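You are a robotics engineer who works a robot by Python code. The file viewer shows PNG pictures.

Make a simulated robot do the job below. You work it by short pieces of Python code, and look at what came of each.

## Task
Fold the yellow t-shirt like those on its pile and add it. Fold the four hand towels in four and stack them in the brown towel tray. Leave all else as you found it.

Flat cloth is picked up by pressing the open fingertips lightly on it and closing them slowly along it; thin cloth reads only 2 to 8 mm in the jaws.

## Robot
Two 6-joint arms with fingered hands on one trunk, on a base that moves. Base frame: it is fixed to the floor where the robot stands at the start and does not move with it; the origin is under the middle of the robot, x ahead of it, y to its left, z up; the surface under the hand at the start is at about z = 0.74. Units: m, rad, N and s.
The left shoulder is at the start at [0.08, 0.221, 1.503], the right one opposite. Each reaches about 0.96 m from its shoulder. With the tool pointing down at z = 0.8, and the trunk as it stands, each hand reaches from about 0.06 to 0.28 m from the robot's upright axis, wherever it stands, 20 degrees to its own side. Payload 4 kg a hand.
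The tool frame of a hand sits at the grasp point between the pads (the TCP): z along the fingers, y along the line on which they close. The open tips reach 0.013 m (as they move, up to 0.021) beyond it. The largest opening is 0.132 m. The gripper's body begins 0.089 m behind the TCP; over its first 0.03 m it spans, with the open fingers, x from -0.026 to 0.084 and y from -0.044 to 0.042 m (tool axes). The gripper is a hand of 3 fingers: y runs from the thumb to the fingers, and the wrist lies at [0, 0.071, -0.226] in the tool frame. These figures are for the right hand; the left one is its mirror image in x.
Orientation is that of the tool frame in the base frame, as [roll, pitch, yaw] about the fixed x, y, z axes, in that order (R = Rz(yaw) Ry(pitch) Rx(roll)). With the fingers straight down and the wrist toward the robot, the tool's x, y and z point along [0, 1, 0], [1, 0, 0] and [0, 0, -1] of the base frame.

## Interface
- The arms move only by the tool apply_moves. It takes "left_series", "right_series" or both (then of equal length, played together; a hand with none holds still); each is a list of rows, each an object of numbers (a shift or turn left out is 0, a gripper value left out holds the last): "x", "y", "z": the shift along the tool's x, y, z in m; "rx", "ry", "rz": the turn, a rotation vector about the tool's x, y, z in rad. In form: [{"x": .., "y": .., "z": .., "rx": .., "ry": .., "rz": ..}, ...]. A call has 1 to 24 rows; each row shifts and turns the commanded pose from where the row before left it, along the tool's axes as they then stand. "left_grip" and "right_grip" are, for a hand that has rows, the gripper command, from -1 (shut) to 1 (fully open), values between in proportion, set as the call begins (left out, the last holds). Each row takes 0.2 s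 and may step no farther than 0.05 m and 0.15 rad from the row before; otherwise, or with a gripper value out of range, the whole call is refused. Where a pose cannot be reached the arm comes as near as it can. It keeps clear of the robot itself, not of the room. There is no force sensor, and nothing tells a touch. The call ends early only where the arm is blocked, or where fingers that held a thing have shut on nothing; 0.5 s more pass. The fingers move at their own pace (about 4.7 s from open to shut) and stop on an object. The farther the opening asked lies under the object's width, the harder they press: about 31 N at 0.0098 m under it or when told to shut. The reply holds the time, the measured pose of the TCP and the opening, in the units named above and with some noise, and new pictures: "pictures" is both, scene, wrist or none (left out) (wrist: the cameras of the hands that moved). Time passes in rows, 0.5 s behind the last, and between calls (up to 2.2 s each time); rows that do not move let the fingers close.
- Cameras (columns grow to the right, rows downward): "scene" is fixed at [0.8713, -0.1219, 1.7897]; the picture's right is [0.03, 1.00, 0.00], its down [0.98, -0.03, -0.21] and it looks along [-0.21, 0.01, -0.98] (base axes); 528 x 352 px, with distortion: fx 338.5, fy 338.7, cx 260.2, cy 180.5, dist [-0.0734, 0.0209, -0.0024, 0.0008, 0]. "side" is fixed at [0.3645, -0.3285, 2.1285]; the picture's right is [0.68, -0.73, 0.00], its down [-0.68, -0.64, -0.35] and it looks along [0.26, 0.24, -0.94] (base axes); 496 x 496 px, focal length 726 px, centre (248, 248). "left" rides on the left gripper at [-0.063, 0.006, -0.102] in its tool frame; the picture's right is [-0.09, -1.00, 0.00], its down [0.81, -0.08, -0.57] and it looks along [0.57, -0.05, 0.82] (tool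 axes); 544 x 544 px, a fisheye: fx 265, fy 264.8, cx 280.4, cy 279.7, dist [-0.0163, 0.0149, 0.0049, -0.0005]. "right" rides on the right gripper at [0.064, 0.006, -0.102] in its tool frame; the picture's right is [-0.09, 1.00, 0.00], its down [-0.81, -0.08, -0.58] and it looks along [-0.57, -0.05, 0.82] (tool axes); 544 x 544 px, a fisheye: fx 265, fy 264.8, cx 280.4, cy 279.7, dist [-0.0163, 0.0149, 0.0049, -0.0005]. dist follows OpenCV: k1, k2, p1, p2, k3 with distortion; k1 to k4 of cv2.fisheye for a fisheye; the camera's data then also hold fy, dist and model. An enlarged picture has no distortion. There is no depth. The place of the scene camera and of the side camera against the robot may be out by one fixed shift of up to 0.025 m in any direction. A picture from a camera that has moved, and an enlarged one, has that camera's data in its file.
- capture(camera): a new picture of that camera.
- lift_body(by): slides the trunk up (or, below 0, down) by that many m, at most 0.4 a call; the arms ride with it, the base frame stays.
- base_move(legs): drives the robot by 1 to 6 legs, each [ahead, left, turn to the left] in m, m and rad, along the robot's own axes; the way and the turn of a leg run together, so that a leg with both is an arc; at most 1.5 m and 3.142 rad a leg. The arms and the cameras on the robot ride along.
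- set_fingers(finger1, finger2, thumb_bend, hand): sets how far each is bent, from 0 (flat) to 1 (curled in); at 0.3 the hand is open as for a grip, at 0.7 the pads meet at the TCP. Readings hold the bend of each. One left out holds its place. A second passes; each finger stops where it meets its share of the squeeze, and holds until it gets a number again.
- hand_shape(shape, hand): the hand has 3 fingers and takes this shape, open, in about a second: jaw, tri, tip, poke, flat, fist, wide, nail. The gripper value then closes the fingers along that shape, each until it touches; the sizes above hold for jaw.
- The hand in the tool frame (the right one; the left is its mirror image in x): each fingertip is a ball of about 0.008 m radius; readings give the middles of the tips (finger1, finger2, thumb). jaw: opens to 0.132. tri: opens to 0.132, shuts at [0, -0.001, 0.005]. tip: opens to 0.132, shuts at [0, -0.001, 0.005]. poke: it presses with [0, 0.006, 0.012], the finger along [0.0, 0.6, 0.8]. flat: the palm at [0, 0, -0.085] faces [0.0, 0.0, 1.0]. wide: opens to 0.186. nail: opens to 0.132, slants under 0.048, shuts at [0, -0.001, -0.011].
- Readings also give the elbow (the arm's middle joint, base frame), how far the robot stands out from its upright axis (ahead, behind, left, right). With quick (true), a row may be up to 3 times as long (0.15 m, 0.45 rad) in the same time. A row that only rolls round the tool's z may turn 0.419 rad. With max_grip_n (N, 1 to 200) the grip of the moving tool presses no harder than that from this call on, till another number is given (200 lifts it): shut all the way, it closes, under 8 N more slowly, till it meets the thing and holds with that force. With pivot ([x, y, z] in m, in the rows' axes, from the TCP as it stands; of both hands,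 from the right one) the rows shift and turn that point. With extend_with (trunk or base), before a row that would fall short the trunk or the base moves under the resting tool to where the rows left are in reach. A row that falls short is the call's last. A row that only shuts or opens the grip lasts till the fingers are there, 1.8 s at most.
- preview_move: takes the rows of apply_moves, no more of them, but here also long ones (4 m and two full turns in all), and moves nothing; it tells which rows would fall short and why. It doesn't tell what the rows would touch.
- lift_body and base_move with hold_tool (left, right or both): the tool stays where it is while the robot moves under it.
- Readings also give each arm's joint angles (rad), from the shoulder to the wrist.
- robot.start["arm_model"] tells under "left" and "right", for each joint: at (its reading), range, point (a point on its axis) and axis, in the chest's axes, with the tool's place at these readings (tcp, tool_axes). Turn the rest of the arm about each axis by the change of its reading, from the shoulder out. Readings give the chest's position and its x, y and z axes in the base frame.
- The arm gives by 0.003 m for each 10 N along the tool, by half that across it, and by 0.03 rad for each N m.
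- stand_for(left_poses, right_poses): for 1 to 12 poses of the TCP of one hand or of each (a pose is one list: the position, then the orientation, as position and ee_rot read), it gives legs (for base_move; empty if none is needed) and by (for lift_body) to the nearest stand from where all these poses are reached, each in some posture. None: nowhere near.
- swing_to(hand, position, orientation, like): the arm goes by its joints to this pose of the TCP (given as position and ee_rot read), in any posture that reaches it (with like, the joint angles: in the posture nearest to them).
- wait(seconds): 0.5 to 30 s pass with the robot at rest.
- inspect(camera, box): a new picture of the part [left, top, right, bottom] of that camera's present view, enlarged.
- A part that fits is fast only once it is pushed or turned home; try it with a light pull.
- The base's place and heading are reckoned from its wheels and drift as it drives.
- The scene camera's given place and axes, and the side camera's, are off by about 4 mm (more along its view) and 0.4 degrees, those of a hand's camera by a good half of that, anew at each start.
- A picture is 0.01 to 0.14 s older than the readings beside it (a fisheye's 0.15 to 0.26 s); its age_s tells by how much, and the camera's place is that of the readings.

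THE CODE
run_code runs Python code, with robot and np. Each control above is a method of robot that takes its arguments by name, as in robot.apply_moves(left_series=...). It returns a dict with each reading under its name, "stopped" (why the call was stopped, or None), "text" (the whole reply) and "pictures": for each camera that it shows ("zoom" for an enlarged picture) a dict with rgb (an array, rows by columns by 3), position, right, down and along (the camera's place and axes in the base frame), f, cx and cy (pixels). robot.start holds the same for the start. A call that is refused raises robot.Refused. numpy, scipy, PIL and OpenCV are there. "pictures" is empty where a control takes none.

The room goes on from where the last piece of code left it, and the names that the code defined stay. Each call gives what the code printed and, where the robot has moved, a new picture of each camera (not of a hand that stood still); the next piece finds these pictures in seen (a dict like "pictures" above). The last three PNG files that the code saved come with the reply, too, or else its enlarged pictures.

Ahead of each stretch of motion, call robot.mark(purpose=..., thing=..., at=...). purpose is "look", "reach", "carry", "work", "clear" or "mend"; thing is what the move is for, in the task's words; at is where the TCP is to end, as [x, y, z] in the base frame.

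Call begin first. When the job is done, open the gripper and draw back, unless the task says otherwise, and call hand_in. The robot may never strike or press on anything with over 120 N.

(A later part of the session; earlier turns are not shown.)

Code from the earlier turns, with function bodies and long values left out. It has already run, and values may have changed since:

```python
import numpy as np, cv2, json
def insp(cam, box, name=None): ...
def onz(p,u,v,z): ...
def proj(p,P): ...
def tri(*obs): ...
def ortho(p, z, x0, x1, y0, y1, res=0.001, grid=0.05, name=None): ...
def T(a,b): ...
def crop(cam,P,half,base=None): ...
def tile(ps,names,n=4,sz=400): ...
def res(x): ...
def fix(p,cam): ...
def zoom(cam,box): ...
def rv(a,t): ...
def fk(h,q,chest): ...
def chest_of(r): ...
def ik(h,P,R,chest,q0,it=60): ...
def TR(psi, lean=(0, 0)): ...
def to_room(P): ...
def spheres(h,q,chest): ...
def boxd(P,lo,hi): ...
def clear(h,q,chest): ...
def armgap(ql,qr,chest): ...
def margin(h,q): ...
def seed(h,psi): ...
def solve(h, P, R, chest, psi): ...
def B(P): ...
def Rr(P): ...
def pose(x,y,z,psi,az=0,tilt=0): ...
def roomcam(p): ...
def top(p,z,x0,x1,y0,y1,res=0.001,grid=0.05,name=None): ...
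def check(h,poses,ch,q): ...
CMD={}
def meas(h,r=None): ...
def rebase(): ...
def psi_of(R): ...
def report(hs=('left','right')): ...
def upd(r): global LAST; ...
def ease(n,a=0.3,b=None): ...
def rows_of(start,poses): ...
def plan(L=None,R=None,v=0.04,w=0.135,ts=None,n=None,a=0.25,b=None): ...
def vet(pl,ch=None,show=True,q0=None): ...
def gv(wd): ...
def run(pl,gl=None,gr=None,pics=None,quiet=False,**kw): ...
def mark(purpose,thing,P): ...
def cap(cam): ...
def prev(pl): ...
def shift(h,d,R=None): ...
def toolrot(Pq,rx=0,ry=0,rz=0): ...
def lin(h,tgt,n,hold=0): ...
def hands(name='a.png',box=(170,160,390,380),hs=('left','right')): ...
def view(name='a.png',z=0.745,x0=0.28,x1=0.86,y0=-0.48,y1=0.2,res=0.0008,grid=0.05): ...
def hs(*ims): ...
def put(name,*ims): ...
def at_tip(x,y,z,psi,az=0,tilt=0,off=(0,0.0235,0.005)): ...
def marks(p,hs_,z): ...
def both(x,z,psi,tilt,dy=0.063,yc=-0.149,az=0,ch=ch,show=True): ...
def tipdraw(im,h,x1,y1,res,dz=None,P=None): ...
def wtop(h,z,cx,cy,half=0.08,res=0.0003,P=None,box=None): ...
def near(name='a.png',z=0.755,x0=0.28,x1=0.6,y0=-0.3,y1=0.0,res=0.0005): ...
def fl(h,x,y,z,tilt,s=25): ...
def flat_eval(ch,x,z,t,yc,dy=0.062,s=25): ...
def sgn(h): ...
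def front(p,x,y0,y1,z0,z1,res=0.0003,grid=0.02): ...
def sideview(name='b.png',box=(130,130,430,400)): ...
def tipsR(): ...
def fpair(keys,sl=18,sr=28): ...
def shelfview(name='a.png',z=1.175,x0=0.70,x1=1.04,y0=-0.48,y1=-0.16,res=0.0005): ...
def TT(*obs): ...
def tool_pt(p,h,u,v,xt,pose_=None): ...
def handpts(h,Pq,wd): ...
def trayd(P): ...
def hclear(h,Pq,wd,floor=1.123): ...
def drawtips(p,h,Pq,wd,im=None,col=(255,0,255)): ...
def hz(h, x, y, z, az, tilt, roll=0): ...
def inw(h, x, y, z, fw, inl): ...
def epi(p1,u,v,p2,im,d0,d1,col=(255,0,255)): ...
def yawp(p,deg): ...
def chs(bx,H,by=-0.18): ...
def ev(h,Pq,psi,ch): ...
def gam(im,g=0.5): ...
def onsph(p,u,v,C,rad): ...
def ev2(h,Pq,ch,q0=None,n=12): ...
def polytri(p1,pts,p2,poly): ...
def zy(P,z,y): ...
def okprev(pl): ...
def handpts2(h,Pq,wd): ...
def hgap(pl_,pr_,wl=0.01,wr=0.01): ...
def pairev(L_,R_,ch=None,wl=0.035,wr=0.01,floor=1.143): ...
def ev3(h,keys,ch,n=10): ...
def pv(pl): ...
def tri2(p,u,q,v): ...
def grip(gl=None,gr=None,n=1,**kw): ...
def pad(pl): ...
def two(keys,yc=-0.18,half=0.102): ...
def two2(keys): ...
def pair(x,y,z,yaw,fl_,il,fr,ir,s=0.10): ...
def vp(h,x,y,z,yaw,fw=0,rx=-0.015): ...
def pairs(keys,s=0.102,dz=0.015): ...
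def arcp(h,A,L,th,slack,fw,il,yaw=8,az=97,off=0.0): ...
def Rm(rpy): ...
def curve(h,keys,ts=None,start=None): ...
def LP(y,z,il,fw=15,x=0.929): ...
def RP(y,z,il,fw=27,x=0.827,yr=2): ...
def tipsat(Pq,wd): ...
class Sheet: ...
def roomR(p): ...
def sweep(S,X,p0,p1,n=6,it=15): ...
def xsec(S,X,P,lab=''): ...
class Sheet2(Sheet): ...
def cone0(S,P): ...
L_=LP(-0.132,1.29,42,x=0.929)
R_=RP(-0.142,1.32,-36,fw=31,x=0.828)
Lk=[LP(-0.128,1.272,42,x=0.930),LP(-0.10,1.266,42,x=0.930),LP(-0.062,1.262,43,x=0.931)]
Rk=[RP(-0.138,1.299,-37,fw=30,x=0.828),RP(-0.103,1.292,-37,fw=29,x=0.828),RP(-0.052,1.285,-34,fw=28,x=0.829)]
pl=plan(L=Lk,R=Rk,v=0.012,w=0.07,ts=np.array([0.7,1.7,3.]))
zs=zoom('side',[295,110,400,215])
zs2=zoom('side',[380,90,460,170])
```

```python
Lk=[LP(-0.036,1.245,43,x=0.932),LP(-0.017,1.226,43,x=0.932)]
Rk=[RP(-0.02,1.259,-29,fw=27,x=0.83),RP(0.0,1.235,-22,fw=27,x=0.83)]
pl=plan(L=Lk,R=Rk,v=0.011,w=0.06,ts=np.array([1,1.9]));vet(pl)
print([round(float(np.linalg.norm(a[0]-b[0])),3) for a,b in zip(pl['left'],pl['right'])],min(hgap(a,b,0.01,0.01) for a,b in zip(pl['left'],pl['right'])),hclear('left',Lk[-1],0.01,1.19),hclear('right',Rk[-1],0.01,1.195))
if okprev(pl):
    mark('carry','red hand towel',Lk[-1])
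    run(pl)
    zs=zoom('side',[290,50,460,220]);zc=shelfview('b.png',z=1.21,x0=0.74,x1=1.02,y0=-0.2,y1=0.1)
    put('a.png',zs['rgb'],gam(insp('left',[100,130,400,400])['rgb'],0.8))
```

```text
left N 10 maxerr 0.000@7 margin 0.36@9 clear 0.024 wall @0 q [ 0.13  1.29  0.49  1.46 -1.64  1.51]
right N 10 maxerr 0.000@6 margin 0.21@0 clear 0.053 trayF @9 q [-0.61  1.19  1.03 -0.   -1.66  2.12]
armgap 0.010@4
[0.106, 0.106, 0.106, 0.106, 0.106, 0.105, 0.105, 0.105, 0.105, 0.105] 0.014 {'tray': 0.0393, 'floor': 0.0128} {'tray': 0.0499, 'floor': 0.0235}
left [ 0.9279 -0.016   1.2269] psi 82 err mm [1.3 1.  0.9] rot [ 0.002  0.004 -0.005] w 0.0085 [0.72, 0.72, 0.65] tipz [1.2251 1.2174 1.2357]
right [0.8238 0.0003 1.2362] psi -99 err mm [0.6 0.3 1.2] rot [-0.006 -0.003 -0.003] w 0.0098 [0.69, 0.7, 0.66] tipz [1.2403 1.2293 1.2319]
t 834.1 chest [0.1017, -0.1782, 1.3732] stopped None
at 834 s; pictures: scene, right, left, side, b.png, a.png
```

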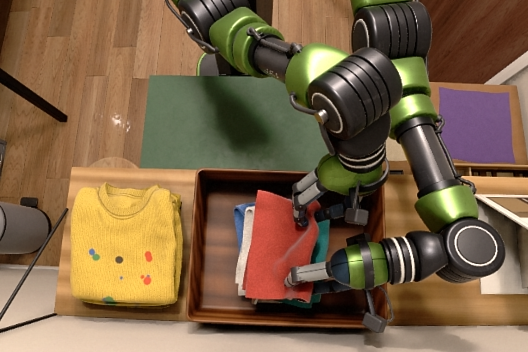

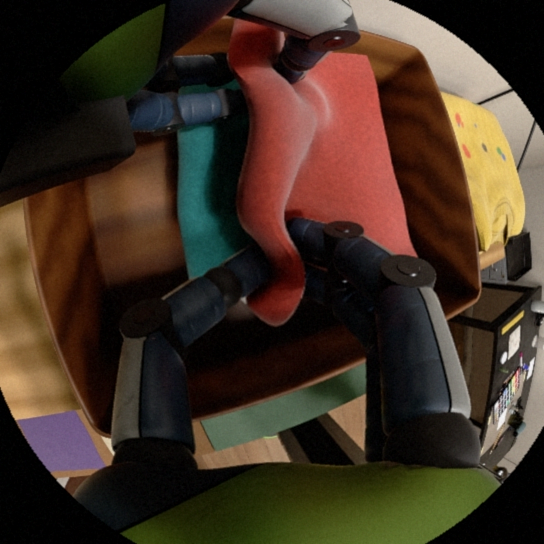

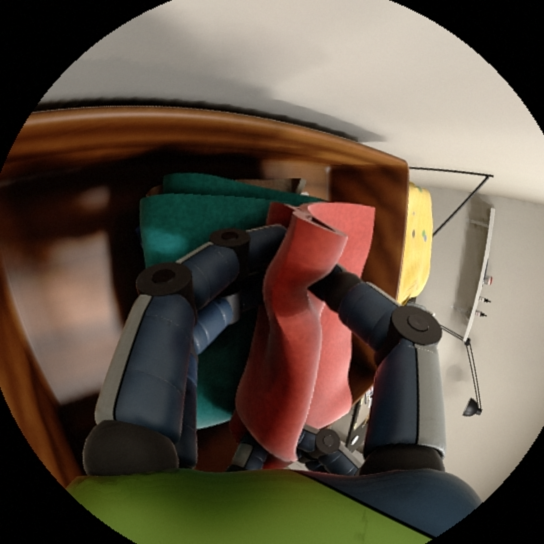

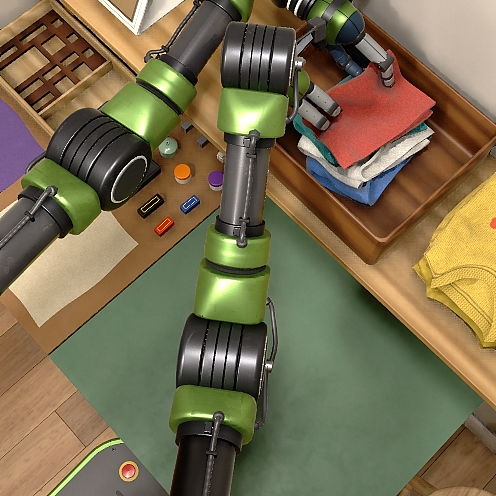

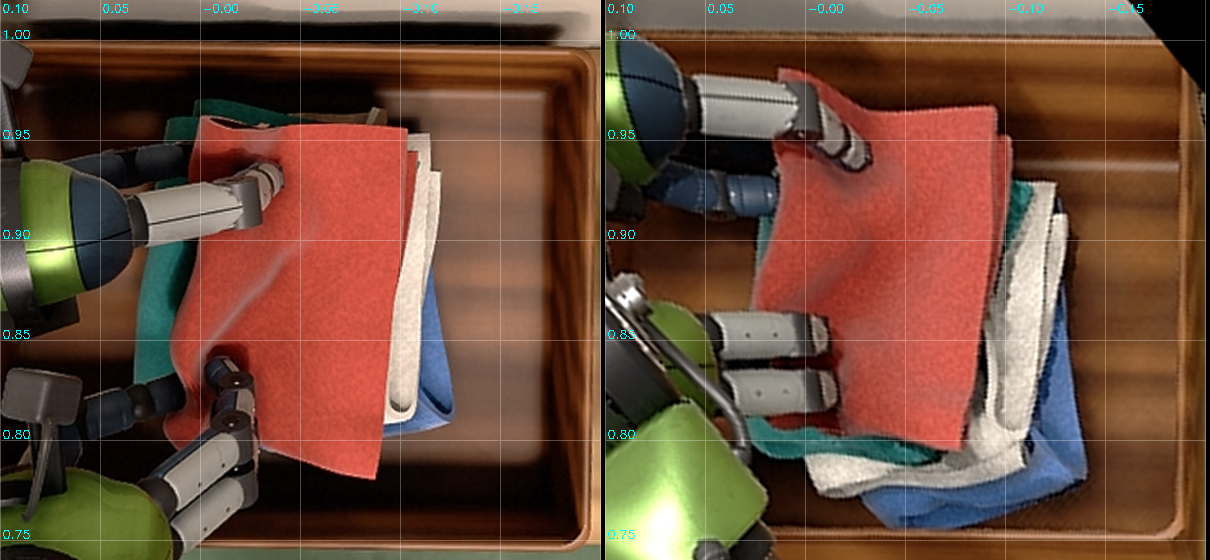

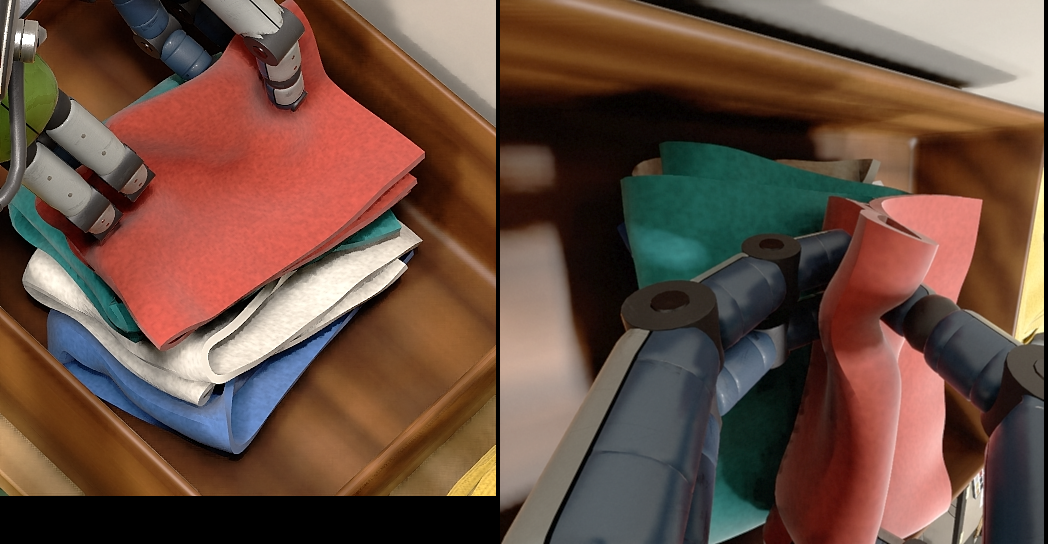

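```python
zs=zoom('side',[360,95,445,180]);zs2=zoom('side',[295,115,380,200]);zc=zoom('scene',[225,185,285,250]);zc2=zoom('scene',[225,250,285,315])
put('a.png',cv2.resize(gam(zs['rgb'],0.7),None,fx=1.5,fy=1.5,interpolation=cv2.INTER_CUBIC),cv2.resize(gam(zs2['rgb'],0.7),None,fx=1.5,fy=1.5,interpolation=cv2.INTER_CUBIC))
put('b.png',gam(zc['rgb'],0.7),gam(zc2['rgb'],0.7),gam(insp('left',[250,150,390,290])['rgb'],0.6))
```

```text
at 834 s; pictures: a.png, b.png
```

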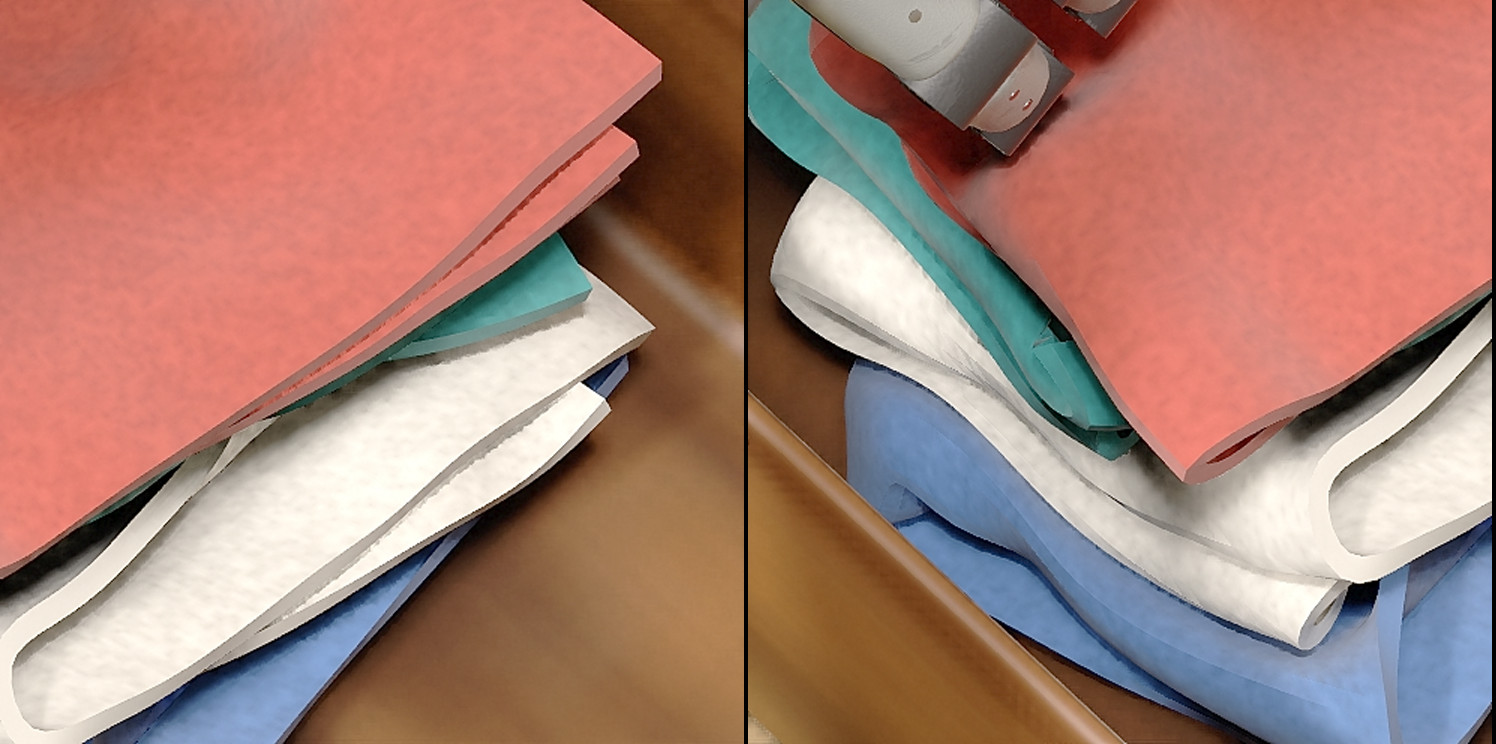

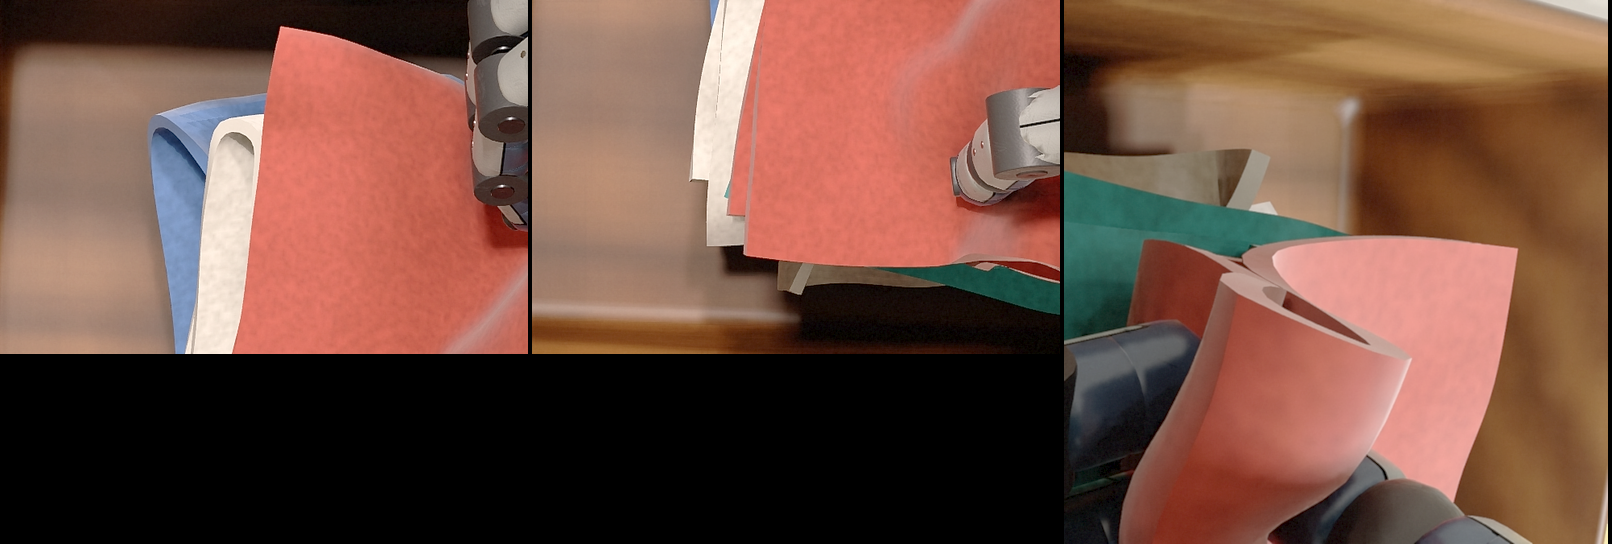

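```python
Lk=[LP(-0.04,1.248,43,x=0.932),LP(-0.075,1.278,43,x=0.931),LP(-0.11,1.298,42,x=0.930),LP(-0.132,1.30,42,x=0.930)]
Rk=[RP(-0.025,1.263,-29,fw=27,x=0.83),RP(-0.07,1.301,-35,fw=29,x=0.829),RP(-0.115,1.326,-36,fw=31,x=0.829),RP(-0.142,1.329,-36,fw=31,x=0.829)]
pl=plan(L=Lk,R=Rk,v=0.016,w=0.07,ts=np.array([1,2.4,3.6,4.3]));vet(pl)
print([round(float(np.linalg.norm(a[0]-b[0])),3) for a,b in zip(pl['left'],pl['right'])],min(hgap(a,b,0.01,0.01) for a,b in zip(pl['left'],pl['right'])))
if okprev(pl):
    mark('mend','teal hand towel',Lk[-1])
    run(pl)
    zr=insp('right',[60,130,300,390]);zl=insp('left',[30,170,230,370]);zs=zoom('side',[320,70,460,220])
    put('a.png',gam(zr['rgb'],0.7),gam(zl['rgb'],0.8));put('b.png',gam(zs['rgb'],0.8),zoom('scene',[190,180,340,320])['rgb'])
```

```text
left N 17 maxerr 0.000@10 margin 0.36@0 clear 0.022 wall @16 q [-0.03  1.34  0.62  1.4  -1.51  1.71]
right N 17 maxerr 0.000@13 margin 0.05@16 clear 0.054 trayF @0 q [-0.5   1.21  1.27 -0.21 -1.96  1.94]
armgap 0.011@4
[0.105, 0.105, 0.105, 0.105, 0.105, 0.105, 0.106, 0.106, 0.105, 0.105, 0.105, 0.105, 0.105, 0.105, 0.105, 0.106, 0.106] 0.015
left [ 0.9309 -0.1321  1.3013] psi 83 err mm [ 0.2 -0.1  1.3] rot [-0.004 -0.003  0.001] w 0.0085 [0.72, 0.72, 0.65] tipz [1.2996 1.2925 1.31  ]
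right [ 0.8287 -0.1416  1.3303] psi -109 err mm [-0.9  0.4  1.3] rot [-0.003 -0.005 -0.004] w 0.01 [0.69, 0.69, 0.66] tipz [1.3379 1.3248 1.3243]
t 837.9 chest [0.1018, -0.1791, 1.3732] stopped None
at 838 s; pictures: scene, right, left, side, a.png, b.png
```

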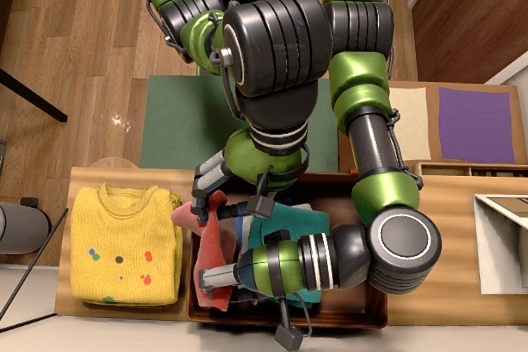

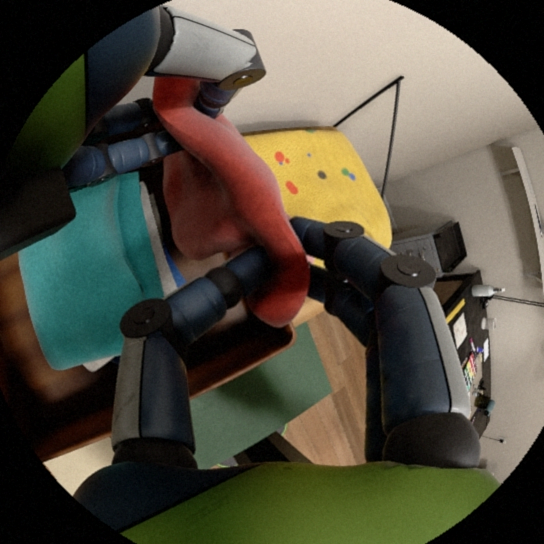

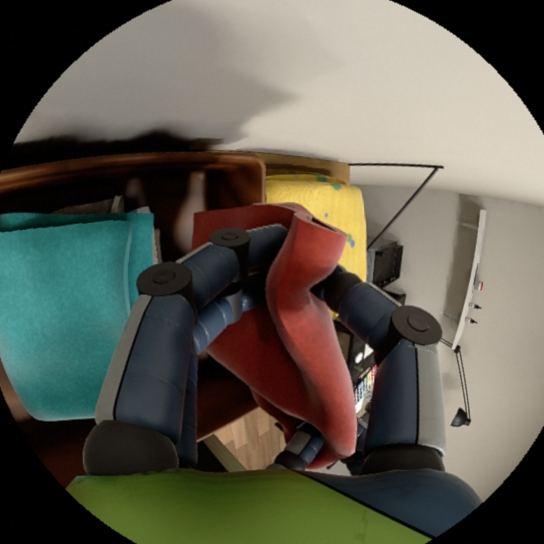

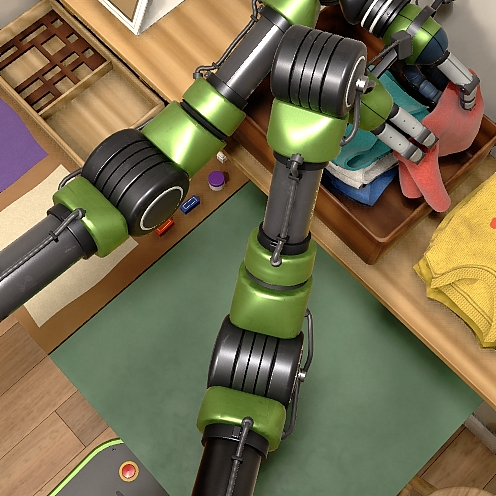

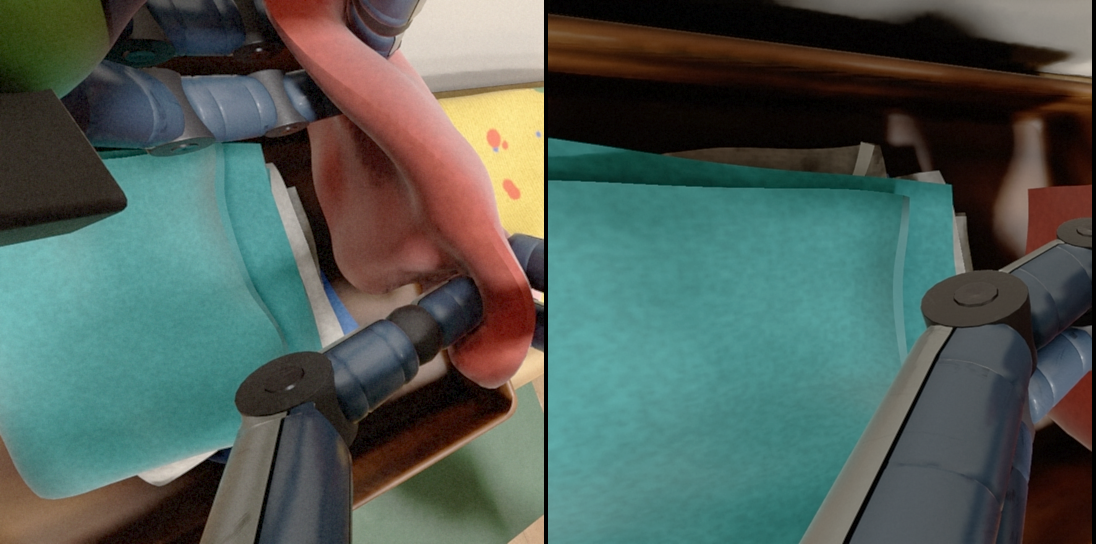

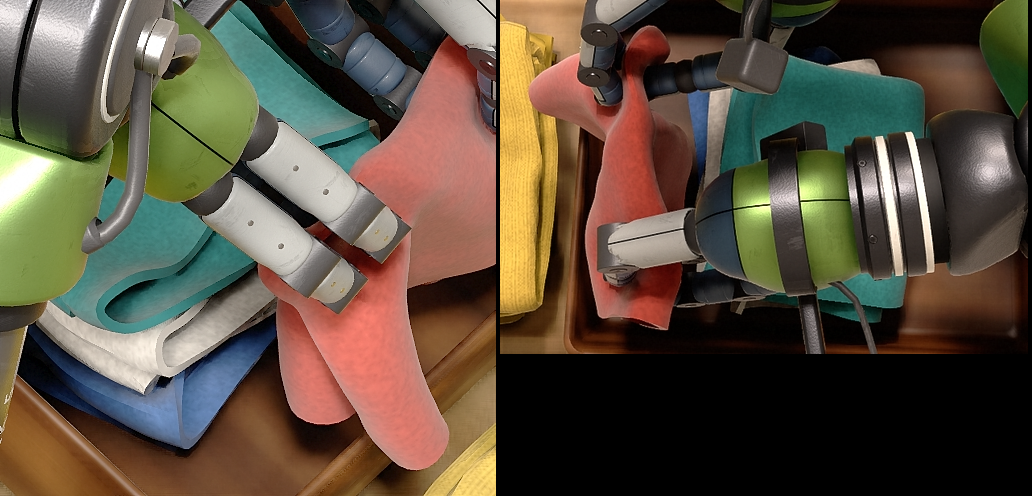

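```python
zc=shelfview('b.png',z=1.2,x0=0.74,x1=1.02,y0=-0.24,y1=0.08)
print('top far',tri2(zl,(360,197),zr,(221,146)),'second far',tri2(zl,(403,184),zr,(262,145)))
print([Rr(onz(zr,*uv,z)).round(3) for uv,z in[((221,200),1.197),((250,285),1.197),((282,335),1.2),((285,250),1.19),((320,335),1.19)]])
print([Rr(onz(zs,100,322,z)).round(3) for z in(1.2,1.21,1.22)])
print('red lead hem',[ (Rr(onz(zr,*uv,z))).round(3) for uv,z in[((312,125),1.205),((325,235),1.215),((350,285),1.225),((375,292),1.225)]])
print('red near corners',[Rr(onz(zs,325,422,z)).round(3) for z in(1.21,1.22)],[Rr(onz(zs,420,468,z)).round(3) for z in(1.235,1.25)])
```

```text
top far (array([ 0.9508, -0.0881,  1.2085]), np.float64(0.0018607241677383298)) second far (array([ 0.954 , -0.1071,  1.1965]), np.float64(0.003074784619033169))
[array([ 0.929, -0.078,  1.197]), array([ 0.881, -0.074,  1.197]), array([ 0.85 , -0.078,  1.2  ]), array([ 0.896, -0.097,  1.19 ]), array([ 0.843, -0.096,  1.19 ])]
[array([ 0.803, -0.074,  1.2  ]), array([ 0.798, -0.077,  1.21 ]), array([ 0.793, -0.08 ,  1.22 ])]
red lead hem [array([ 0.958, -0.137,  1.205]), array([ 0.893, -0.118,  1.215]), array([ 0.861, -0.118,  1.225]), array([ 0.853, -0.129,  1.225])]
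red near corners [array([ 0.831, -0.173,  1.21 ]), array([ 0.827, -0.174,  1.22 ])] [array([ 0.831, -0.216,  1.235]), array([ 0.824, -0.218,  1.25 ])]
at 838 s; pictures: b.png
```

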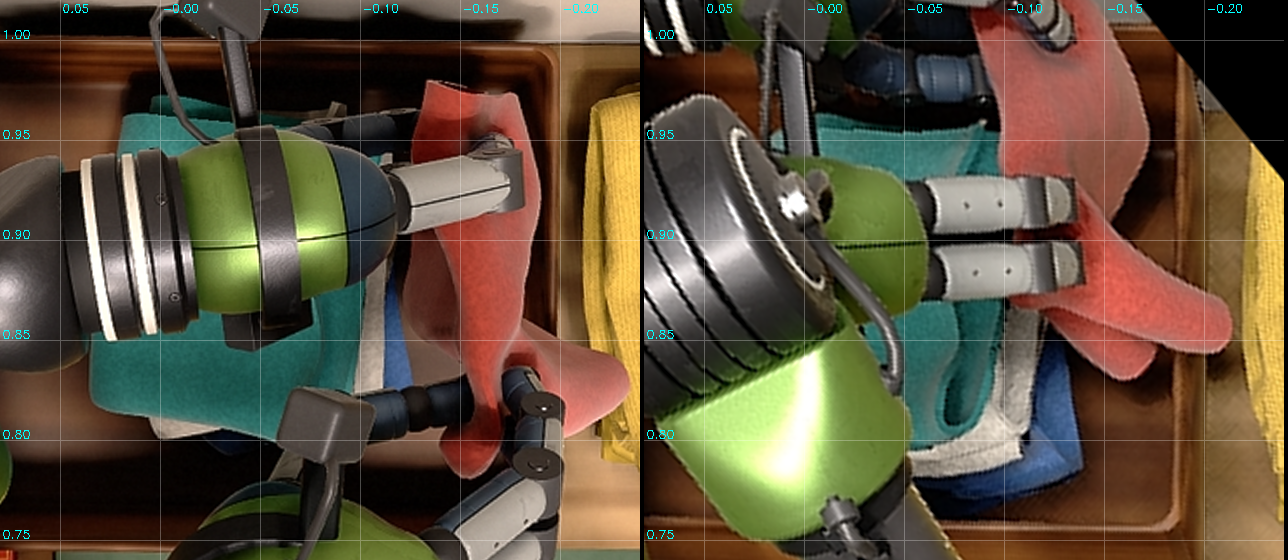

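```python
Lk=[LP(-0.128,1.272,43,x=0.932),LP(-0.105,1.264,44,x=0.932),LP(-0.076,1.256,45,x=0.933),LP(-0.052,1.241,45,x=0.934),LP(-0.037,1.227,44,x=0.934)]
Rk=[RP(-0.137,1.299,-37,fw=30,x=0.830),RP(-0.105,1.289,-38,fw=29,x=0.830),RP(-0.068,1.278,-36,fw=28,x=0.831),RP(-0.039,1.257,-30,fw=27,x=0.831),RP(-0.020,1.237,-24,fw=27,x=0.832)]
pl=plan(L=Lk,R=Rk,v=0.013,w=0.07,ts=np.array([0.9,1.8,2.9,3.9,4.7]));vet(pl)
hg=min(hgap(a,b,0.01,0.01) for a,b in zip(pl['left'],pl['right']))
print([round(float(np.linalg.norm(a[0]-b[0])),3) for a,b in zip(pl['left'],pl['right'])],hg,hclear('left',Lk[-1],0.01,1.195),hclear('right',Rk[-1],0.01,1.195))
if okprev(pl) and hg>0.01:
    mark('mend','red hand towel',Lk[-1])
    run(pl)
    zs=zoom('side',[290,70,450,220]);zc=shelfview('b.png',z=1.21,x0=0.74,x1=1.02,y0=-0.2,y1=0.1)
    put('a.png',cv2.resize(gam(zs['rgb'],0.8),None,fx=1.5,fy=1.5,interpolation=cv2.INTER_CUBIC),gam(insp('left',[100,130,400,400])['rgb'],0.8))
```

```text
left N 22 maxerr 0.000@15 margin 0.39@21 clear 0.020 wall @5 q [ 0.11  1.29  0.48  1.48 -1.62  1.5 ]
right N 22 maxerr 0.000@14 margin 0.05@0 clear 0.056 trayF @21 q [-0.59  1.18  1.06 -0.02 -1.7   2.1 ]
armgap 0.013@12
[0.106, 0.106, 0.106, 0.106, 0.106, 0.106, 0.106, 0.106, 0.106, 0.105, 0.105, 0.105, 0.106, 0.106, 0.106, 0.106, 0.106, 0.106, 0.106, 0.105, 0.105, 0.105] 0.017 {'tray': 0.0362, 'floor': 0.0087} {'tray': 0.0535, 'floor': 0.0252}
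left [ 0.9307 -0.0364  1.2278] psi 82 err mm [1.  0.6 0.8] rot [-0.006  0.001 -0.004] w 0.0085 [0.72, 0.72, 0.65] tipz [1.226  1.2189 1.237 ]
right [ 0.8262 -0.0196  1.2382] psi -100 err mm [-0.   0.4  1.2] rot [-0.003 -0.004 -0.001] w 0.0099 [0.69, 0.69, 0.66] tipz [1.243  1.2325 1.2336]
t 843.1 chest [0.1016, -0.1784, 1.3732] stopped None
at 843 s; pictures: scene, right, left, side, b.png, a.png
```

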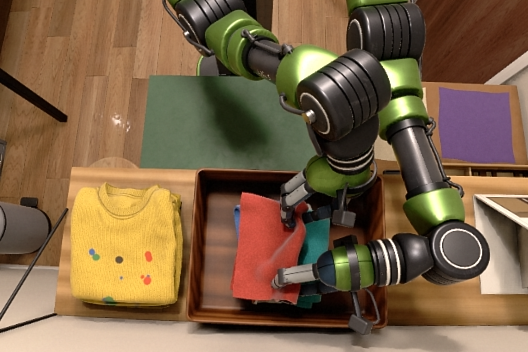

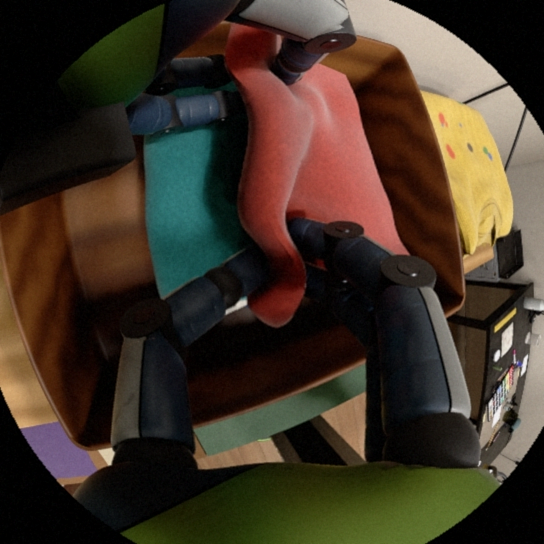

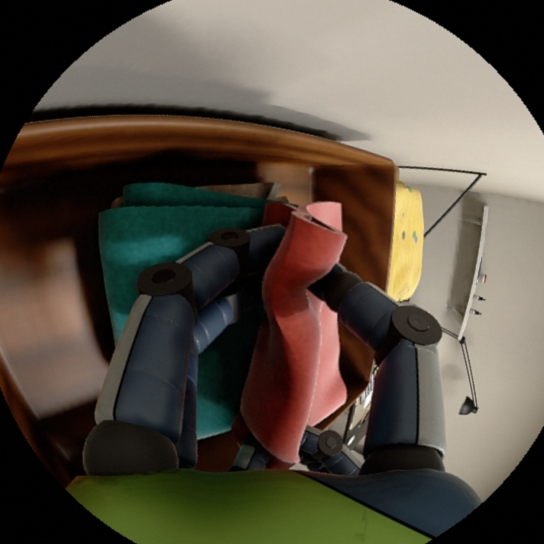

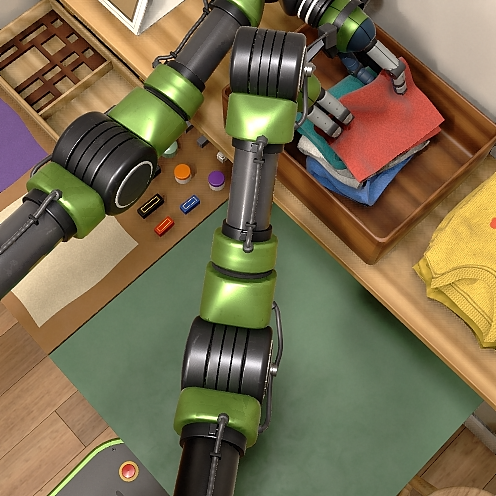

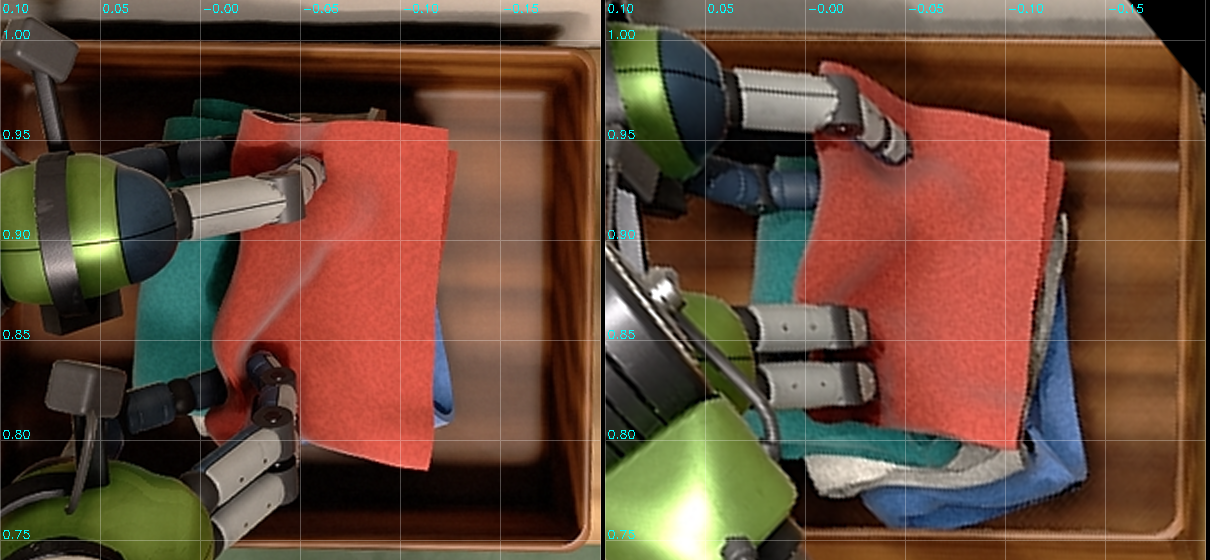

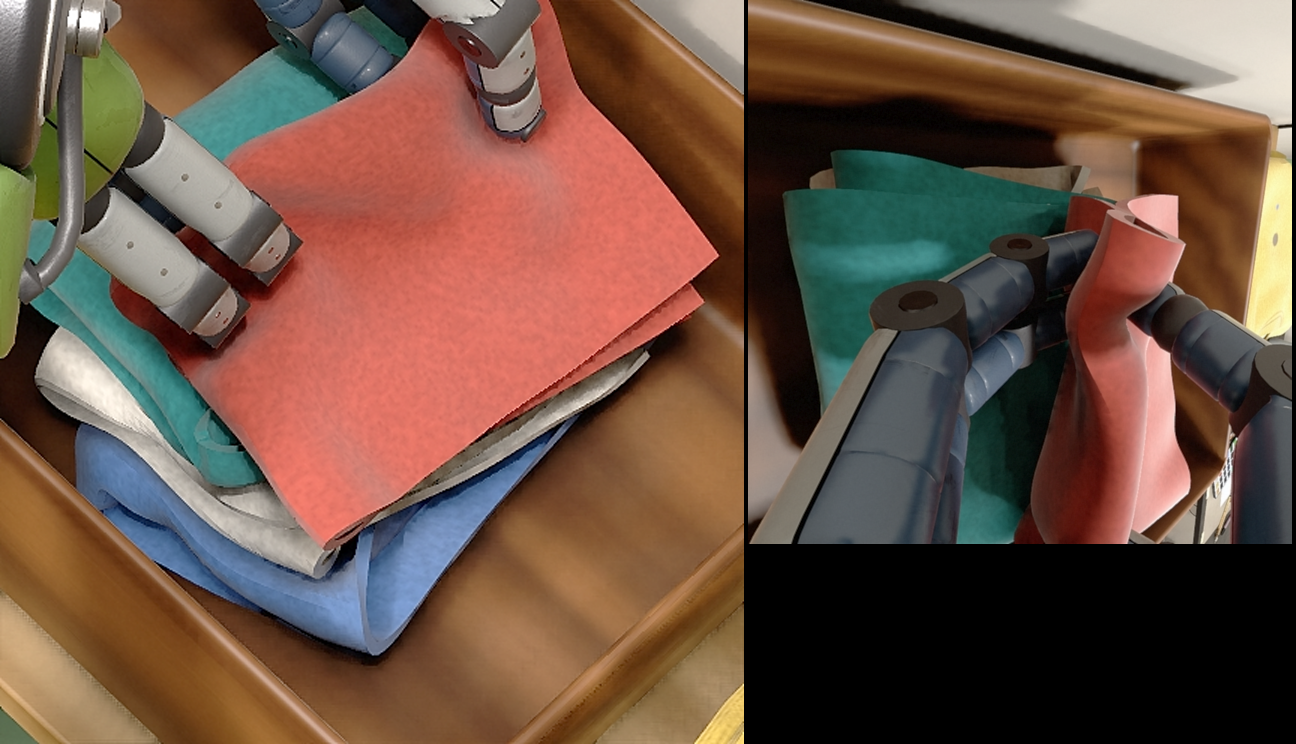

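```python
zs=zoom('side',[300,120,380,200]);zs2=zoom('side',[370,100,450,180]);zr=insp('right',[270,220,420,370])
put('a.png',cv2.resize(gam(zs['rgb'],0.65),None,fx=1.5,fy=1.5,interpolation=cv2.INTER_CUBIC),cv2.resize(gam(zs2['rgb'],0.65),None,fx=1.5,fy=1.5,interpolation=cv2.INTER_CUBIC))
put('b.png',gam(zr['rgb'],0.5),gam(insp('left',[220,160,340,280])['rgb'],0.55),gam(zoom('scene',[225,255,315,320])['rgb'],0.6))
```

```text
at 843 s; pictures: a.png, b.png
```

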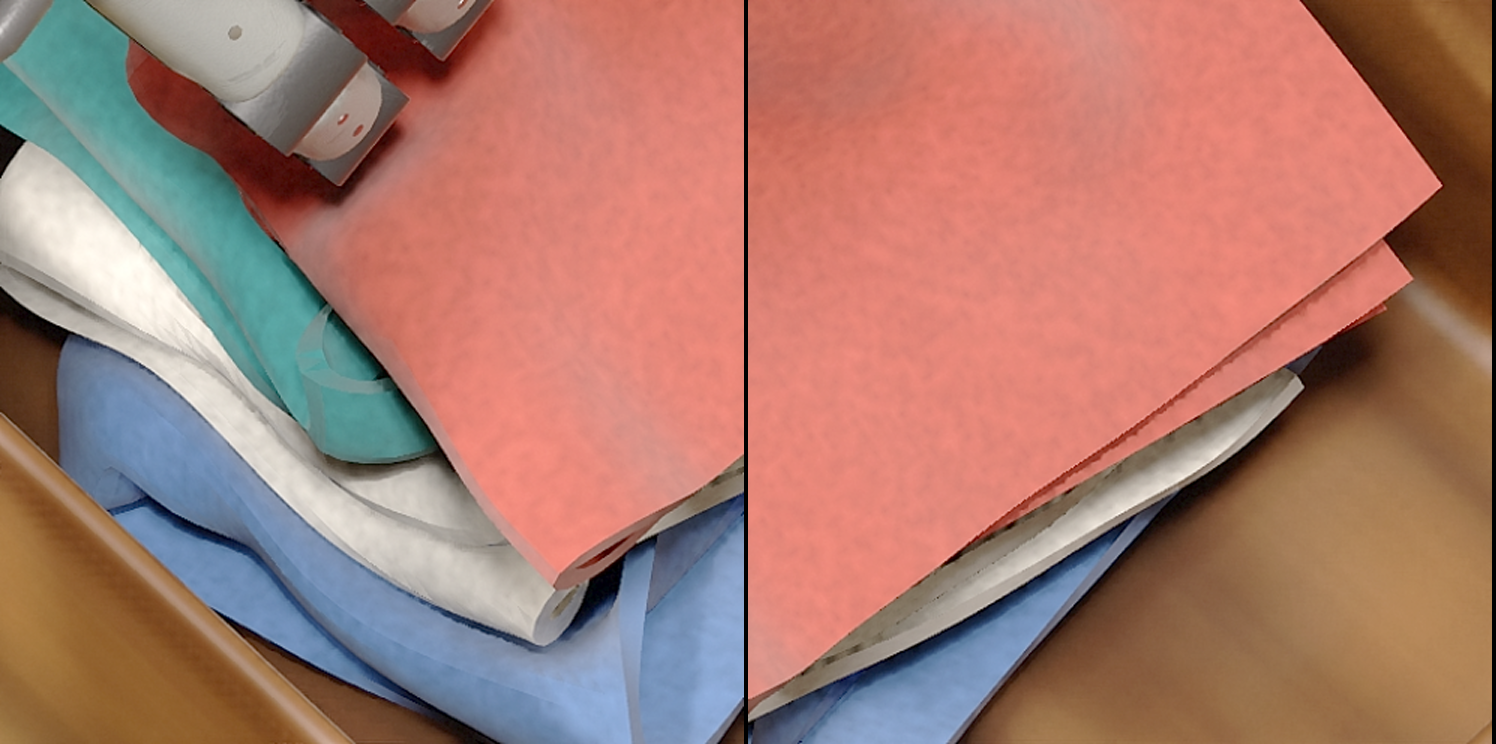

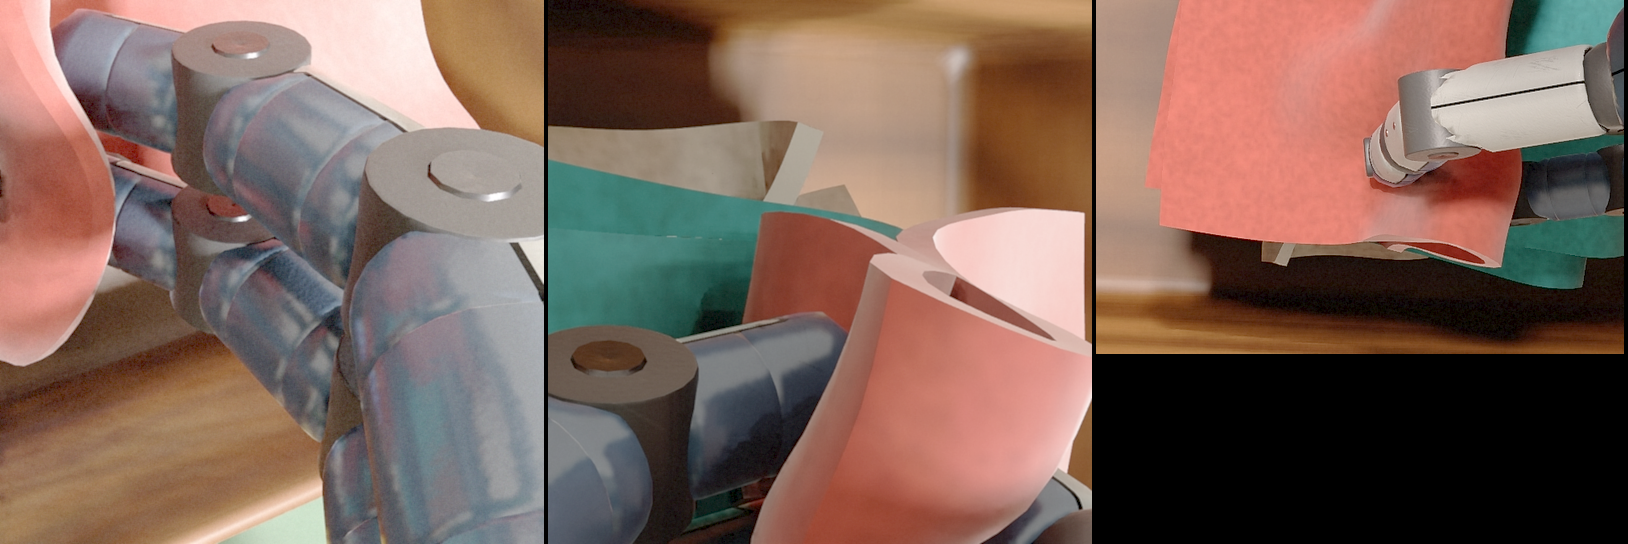

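```python
Lk=[LP(-0.031,1.229,44,x=0.934),LP(-0.001,1.246,44,x=0.933),LP(0.02,1.29,45,x=0.915),LP(0.03,1.33,47,fw=18,x=0.865)]
Rk=[RP(-0.016,1.238,-24,x=0.832),RP(0.0,1.26,-19,x=0.831),RP(-0.008,1.303,-8,x=0.817),yawp(inw('right',0.772,-0.08,1.345,27,16),6)]
pl=plan(L=Lk,R=Rk,v=0.022,ts=np.array([1,2.5,4.5,6.5]))
pl={h:[CMD[h]]*2+pl[h] for h in pl}
vet(pl);ok=okprev(pl);hg=min(hgap(a,b,0.036,0.034) for a,b in zip(pl['left'],pl['right']));print(ok,hg,min(hclear('left',a,0.036,1.195)['floor'] for a in pl['left']))
if ok and hg>0.008:
    mark('clear','red hand towel',Lk[-1])
    run(pl,gl=0.036,gr=0.034)
    zc=shelfview('b.png',z=1.21,x0=0.74,x1=1.02,y0=-0.2,y1=0.1)
    zr=insp('right',[200,40,420,260]);zl=insp('left',[140,100,350,310]);put('a.png',gam(zr['rgb'],0.8),gam(zl['rgb'],0.8))
```

```text
left N 20 maxerr 0.000@7 margin 0.27@18 clear 0.022 wall @0 q [ 0.24  1.15  1.05  1.63 -1.74  1.89]
right N 20 maxerr 0.000@2 margin 0.17@19 clear 0.056 trayF @0 q [-0.28  1.07  1.63  0.9  -1.84  2.2 ]
armgap 0.017@3
True 0.018 -0.0
left [0.857  0.0303 1.331 ] psi 78 err mm [-0.2  0.3  1. ] rot [-0.002  0.004  0.001] w 0.0372 [0.59, 0.59, 0.59] tipz [1.3141 1.3051 1.3473]
right [ 0.7711 -0.0795  1.3459] psi -77 err mm [-0.9  0.5  0.9] rot [ 0.001 -0.007 -0.007] w 0.0351 [0.6, 0.6, 0.59] tipz [1.3407 1.3297 1.3493]
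t 849.1 chest [0.1015, -0.1788, 1.3732] stopped None
at 849 s; pictures: scene, right, left, side, b.png, a.png
```

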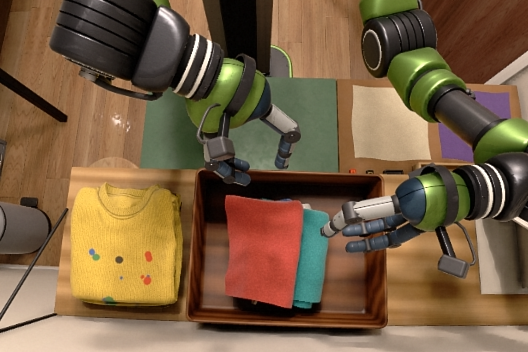

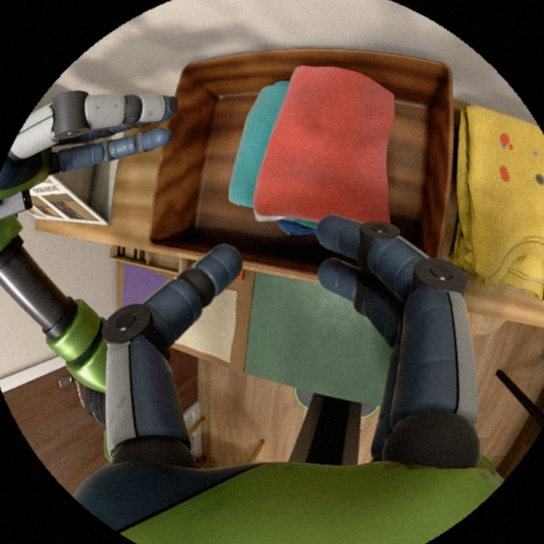

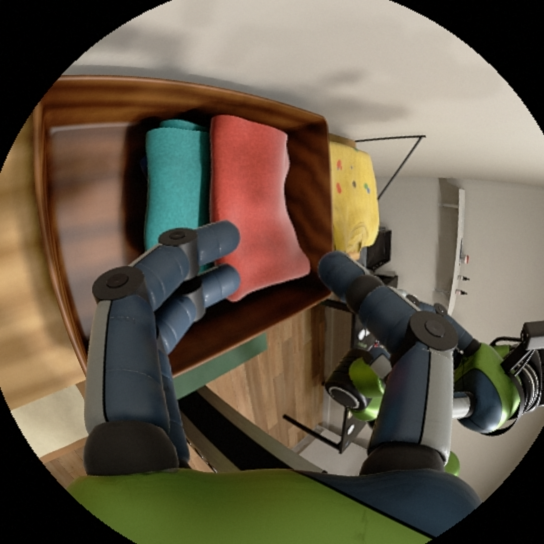

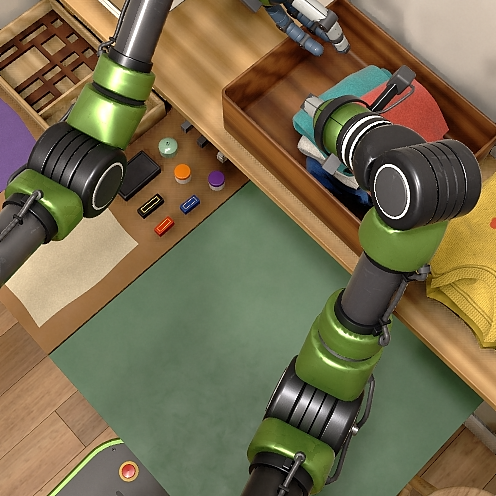

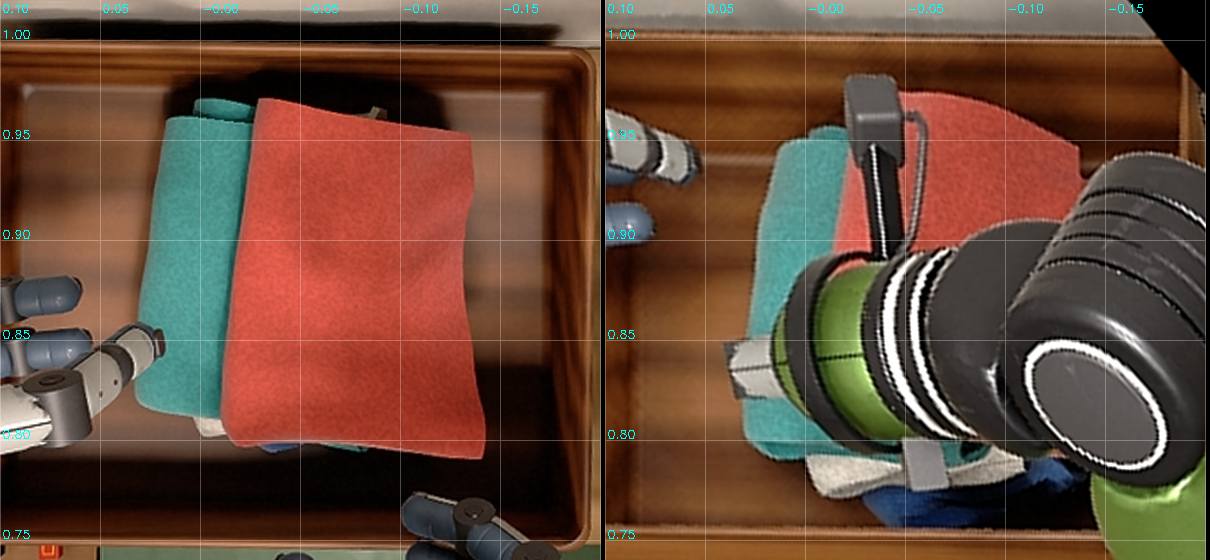

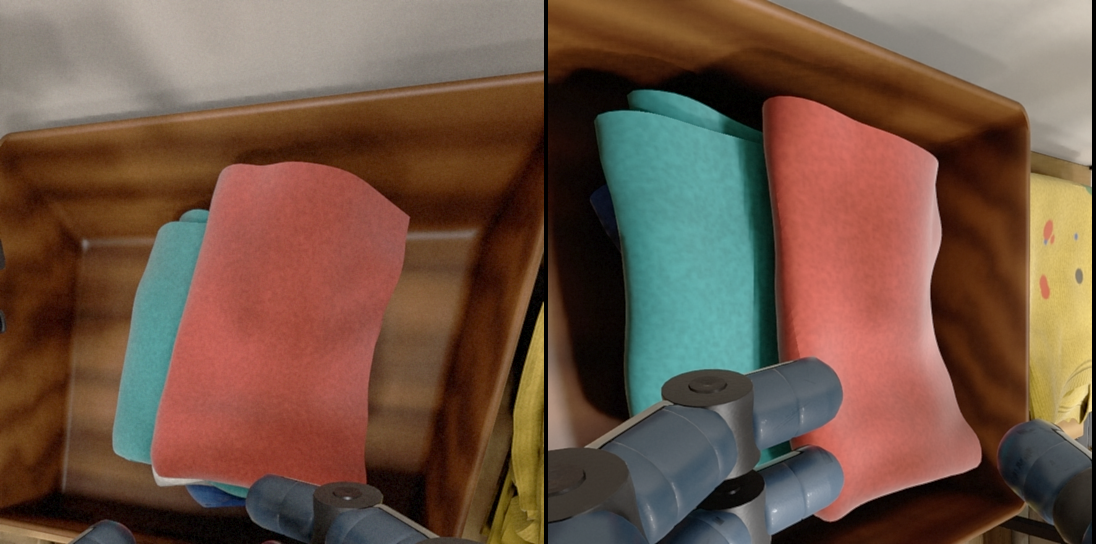

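```python
zc2=zoom('scene',[215,185,340,320])
def sxy(x,y,z=1.21): return proj(zc2,B([x,y,z]))[0]
print('red far fold',tri2(zl,(216,103),zr,(222,168)))
print('red far hem',tri2(zr,(409,216),zc2,sxy(0.9535,-0.135)))
print('red near hem',tri2(zl,(430,467),zc2,sxy(0.7905,-0.141)))
print('red near fold',tri2(zl,(280,520),zc2,sxy(0.80,-0.016)),tri2(zr,(158,470),zc2,sxy(0.80,-0.016)))
print('teal far fold',tri2(zl,(48,115),zr,(160,226)),'near',tri2(zr,(115,455),zc2,sxy(0.817,0.031)))
zs=zoom('side',[400,60,470,150]);zs2=zoom('side',[290,130,380,215])
put('a.png',cv2.resize(zc2['rgb'],None,fx=1.5,fy=1.5),gam(zs['rgb'],0.7),gam(zs2['rgb'],0.7))
put('b.png',gam(insp('right',[225,160,335,260])['rgb'],0.6),gam(insp('left',[170,100,290,200])['rgb'],0.6))
```

```text
red far fold (array([ 0.9729, -0.0246,  1.2064]), np.float64(0.011569970011749144))
red far hem (array([ 0.955 , -0.1348,  1.1984]), np.float64(0.002601522488467262))
red near hem (array([ 0.789 , -0.1401,  1.2134]), np.float64(0.004251589928733449))
red near fold (array([ 0.7989, -0.0161,  1.2218]), np.float64(0.0063073743452285716)) (array([ 0.8025, -0.018 ,  1.2299]), np.float64(0.0011480124466969458))
teal far fold (array([0.9678, 0.0275, 1.1723]), np.float64(0.010156854389807237)) near (array([0.8131, 0.0368, 1.1843]), np.float64(0.0021532135387122777))
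at 849 s; pictures: a.png, b.png
```

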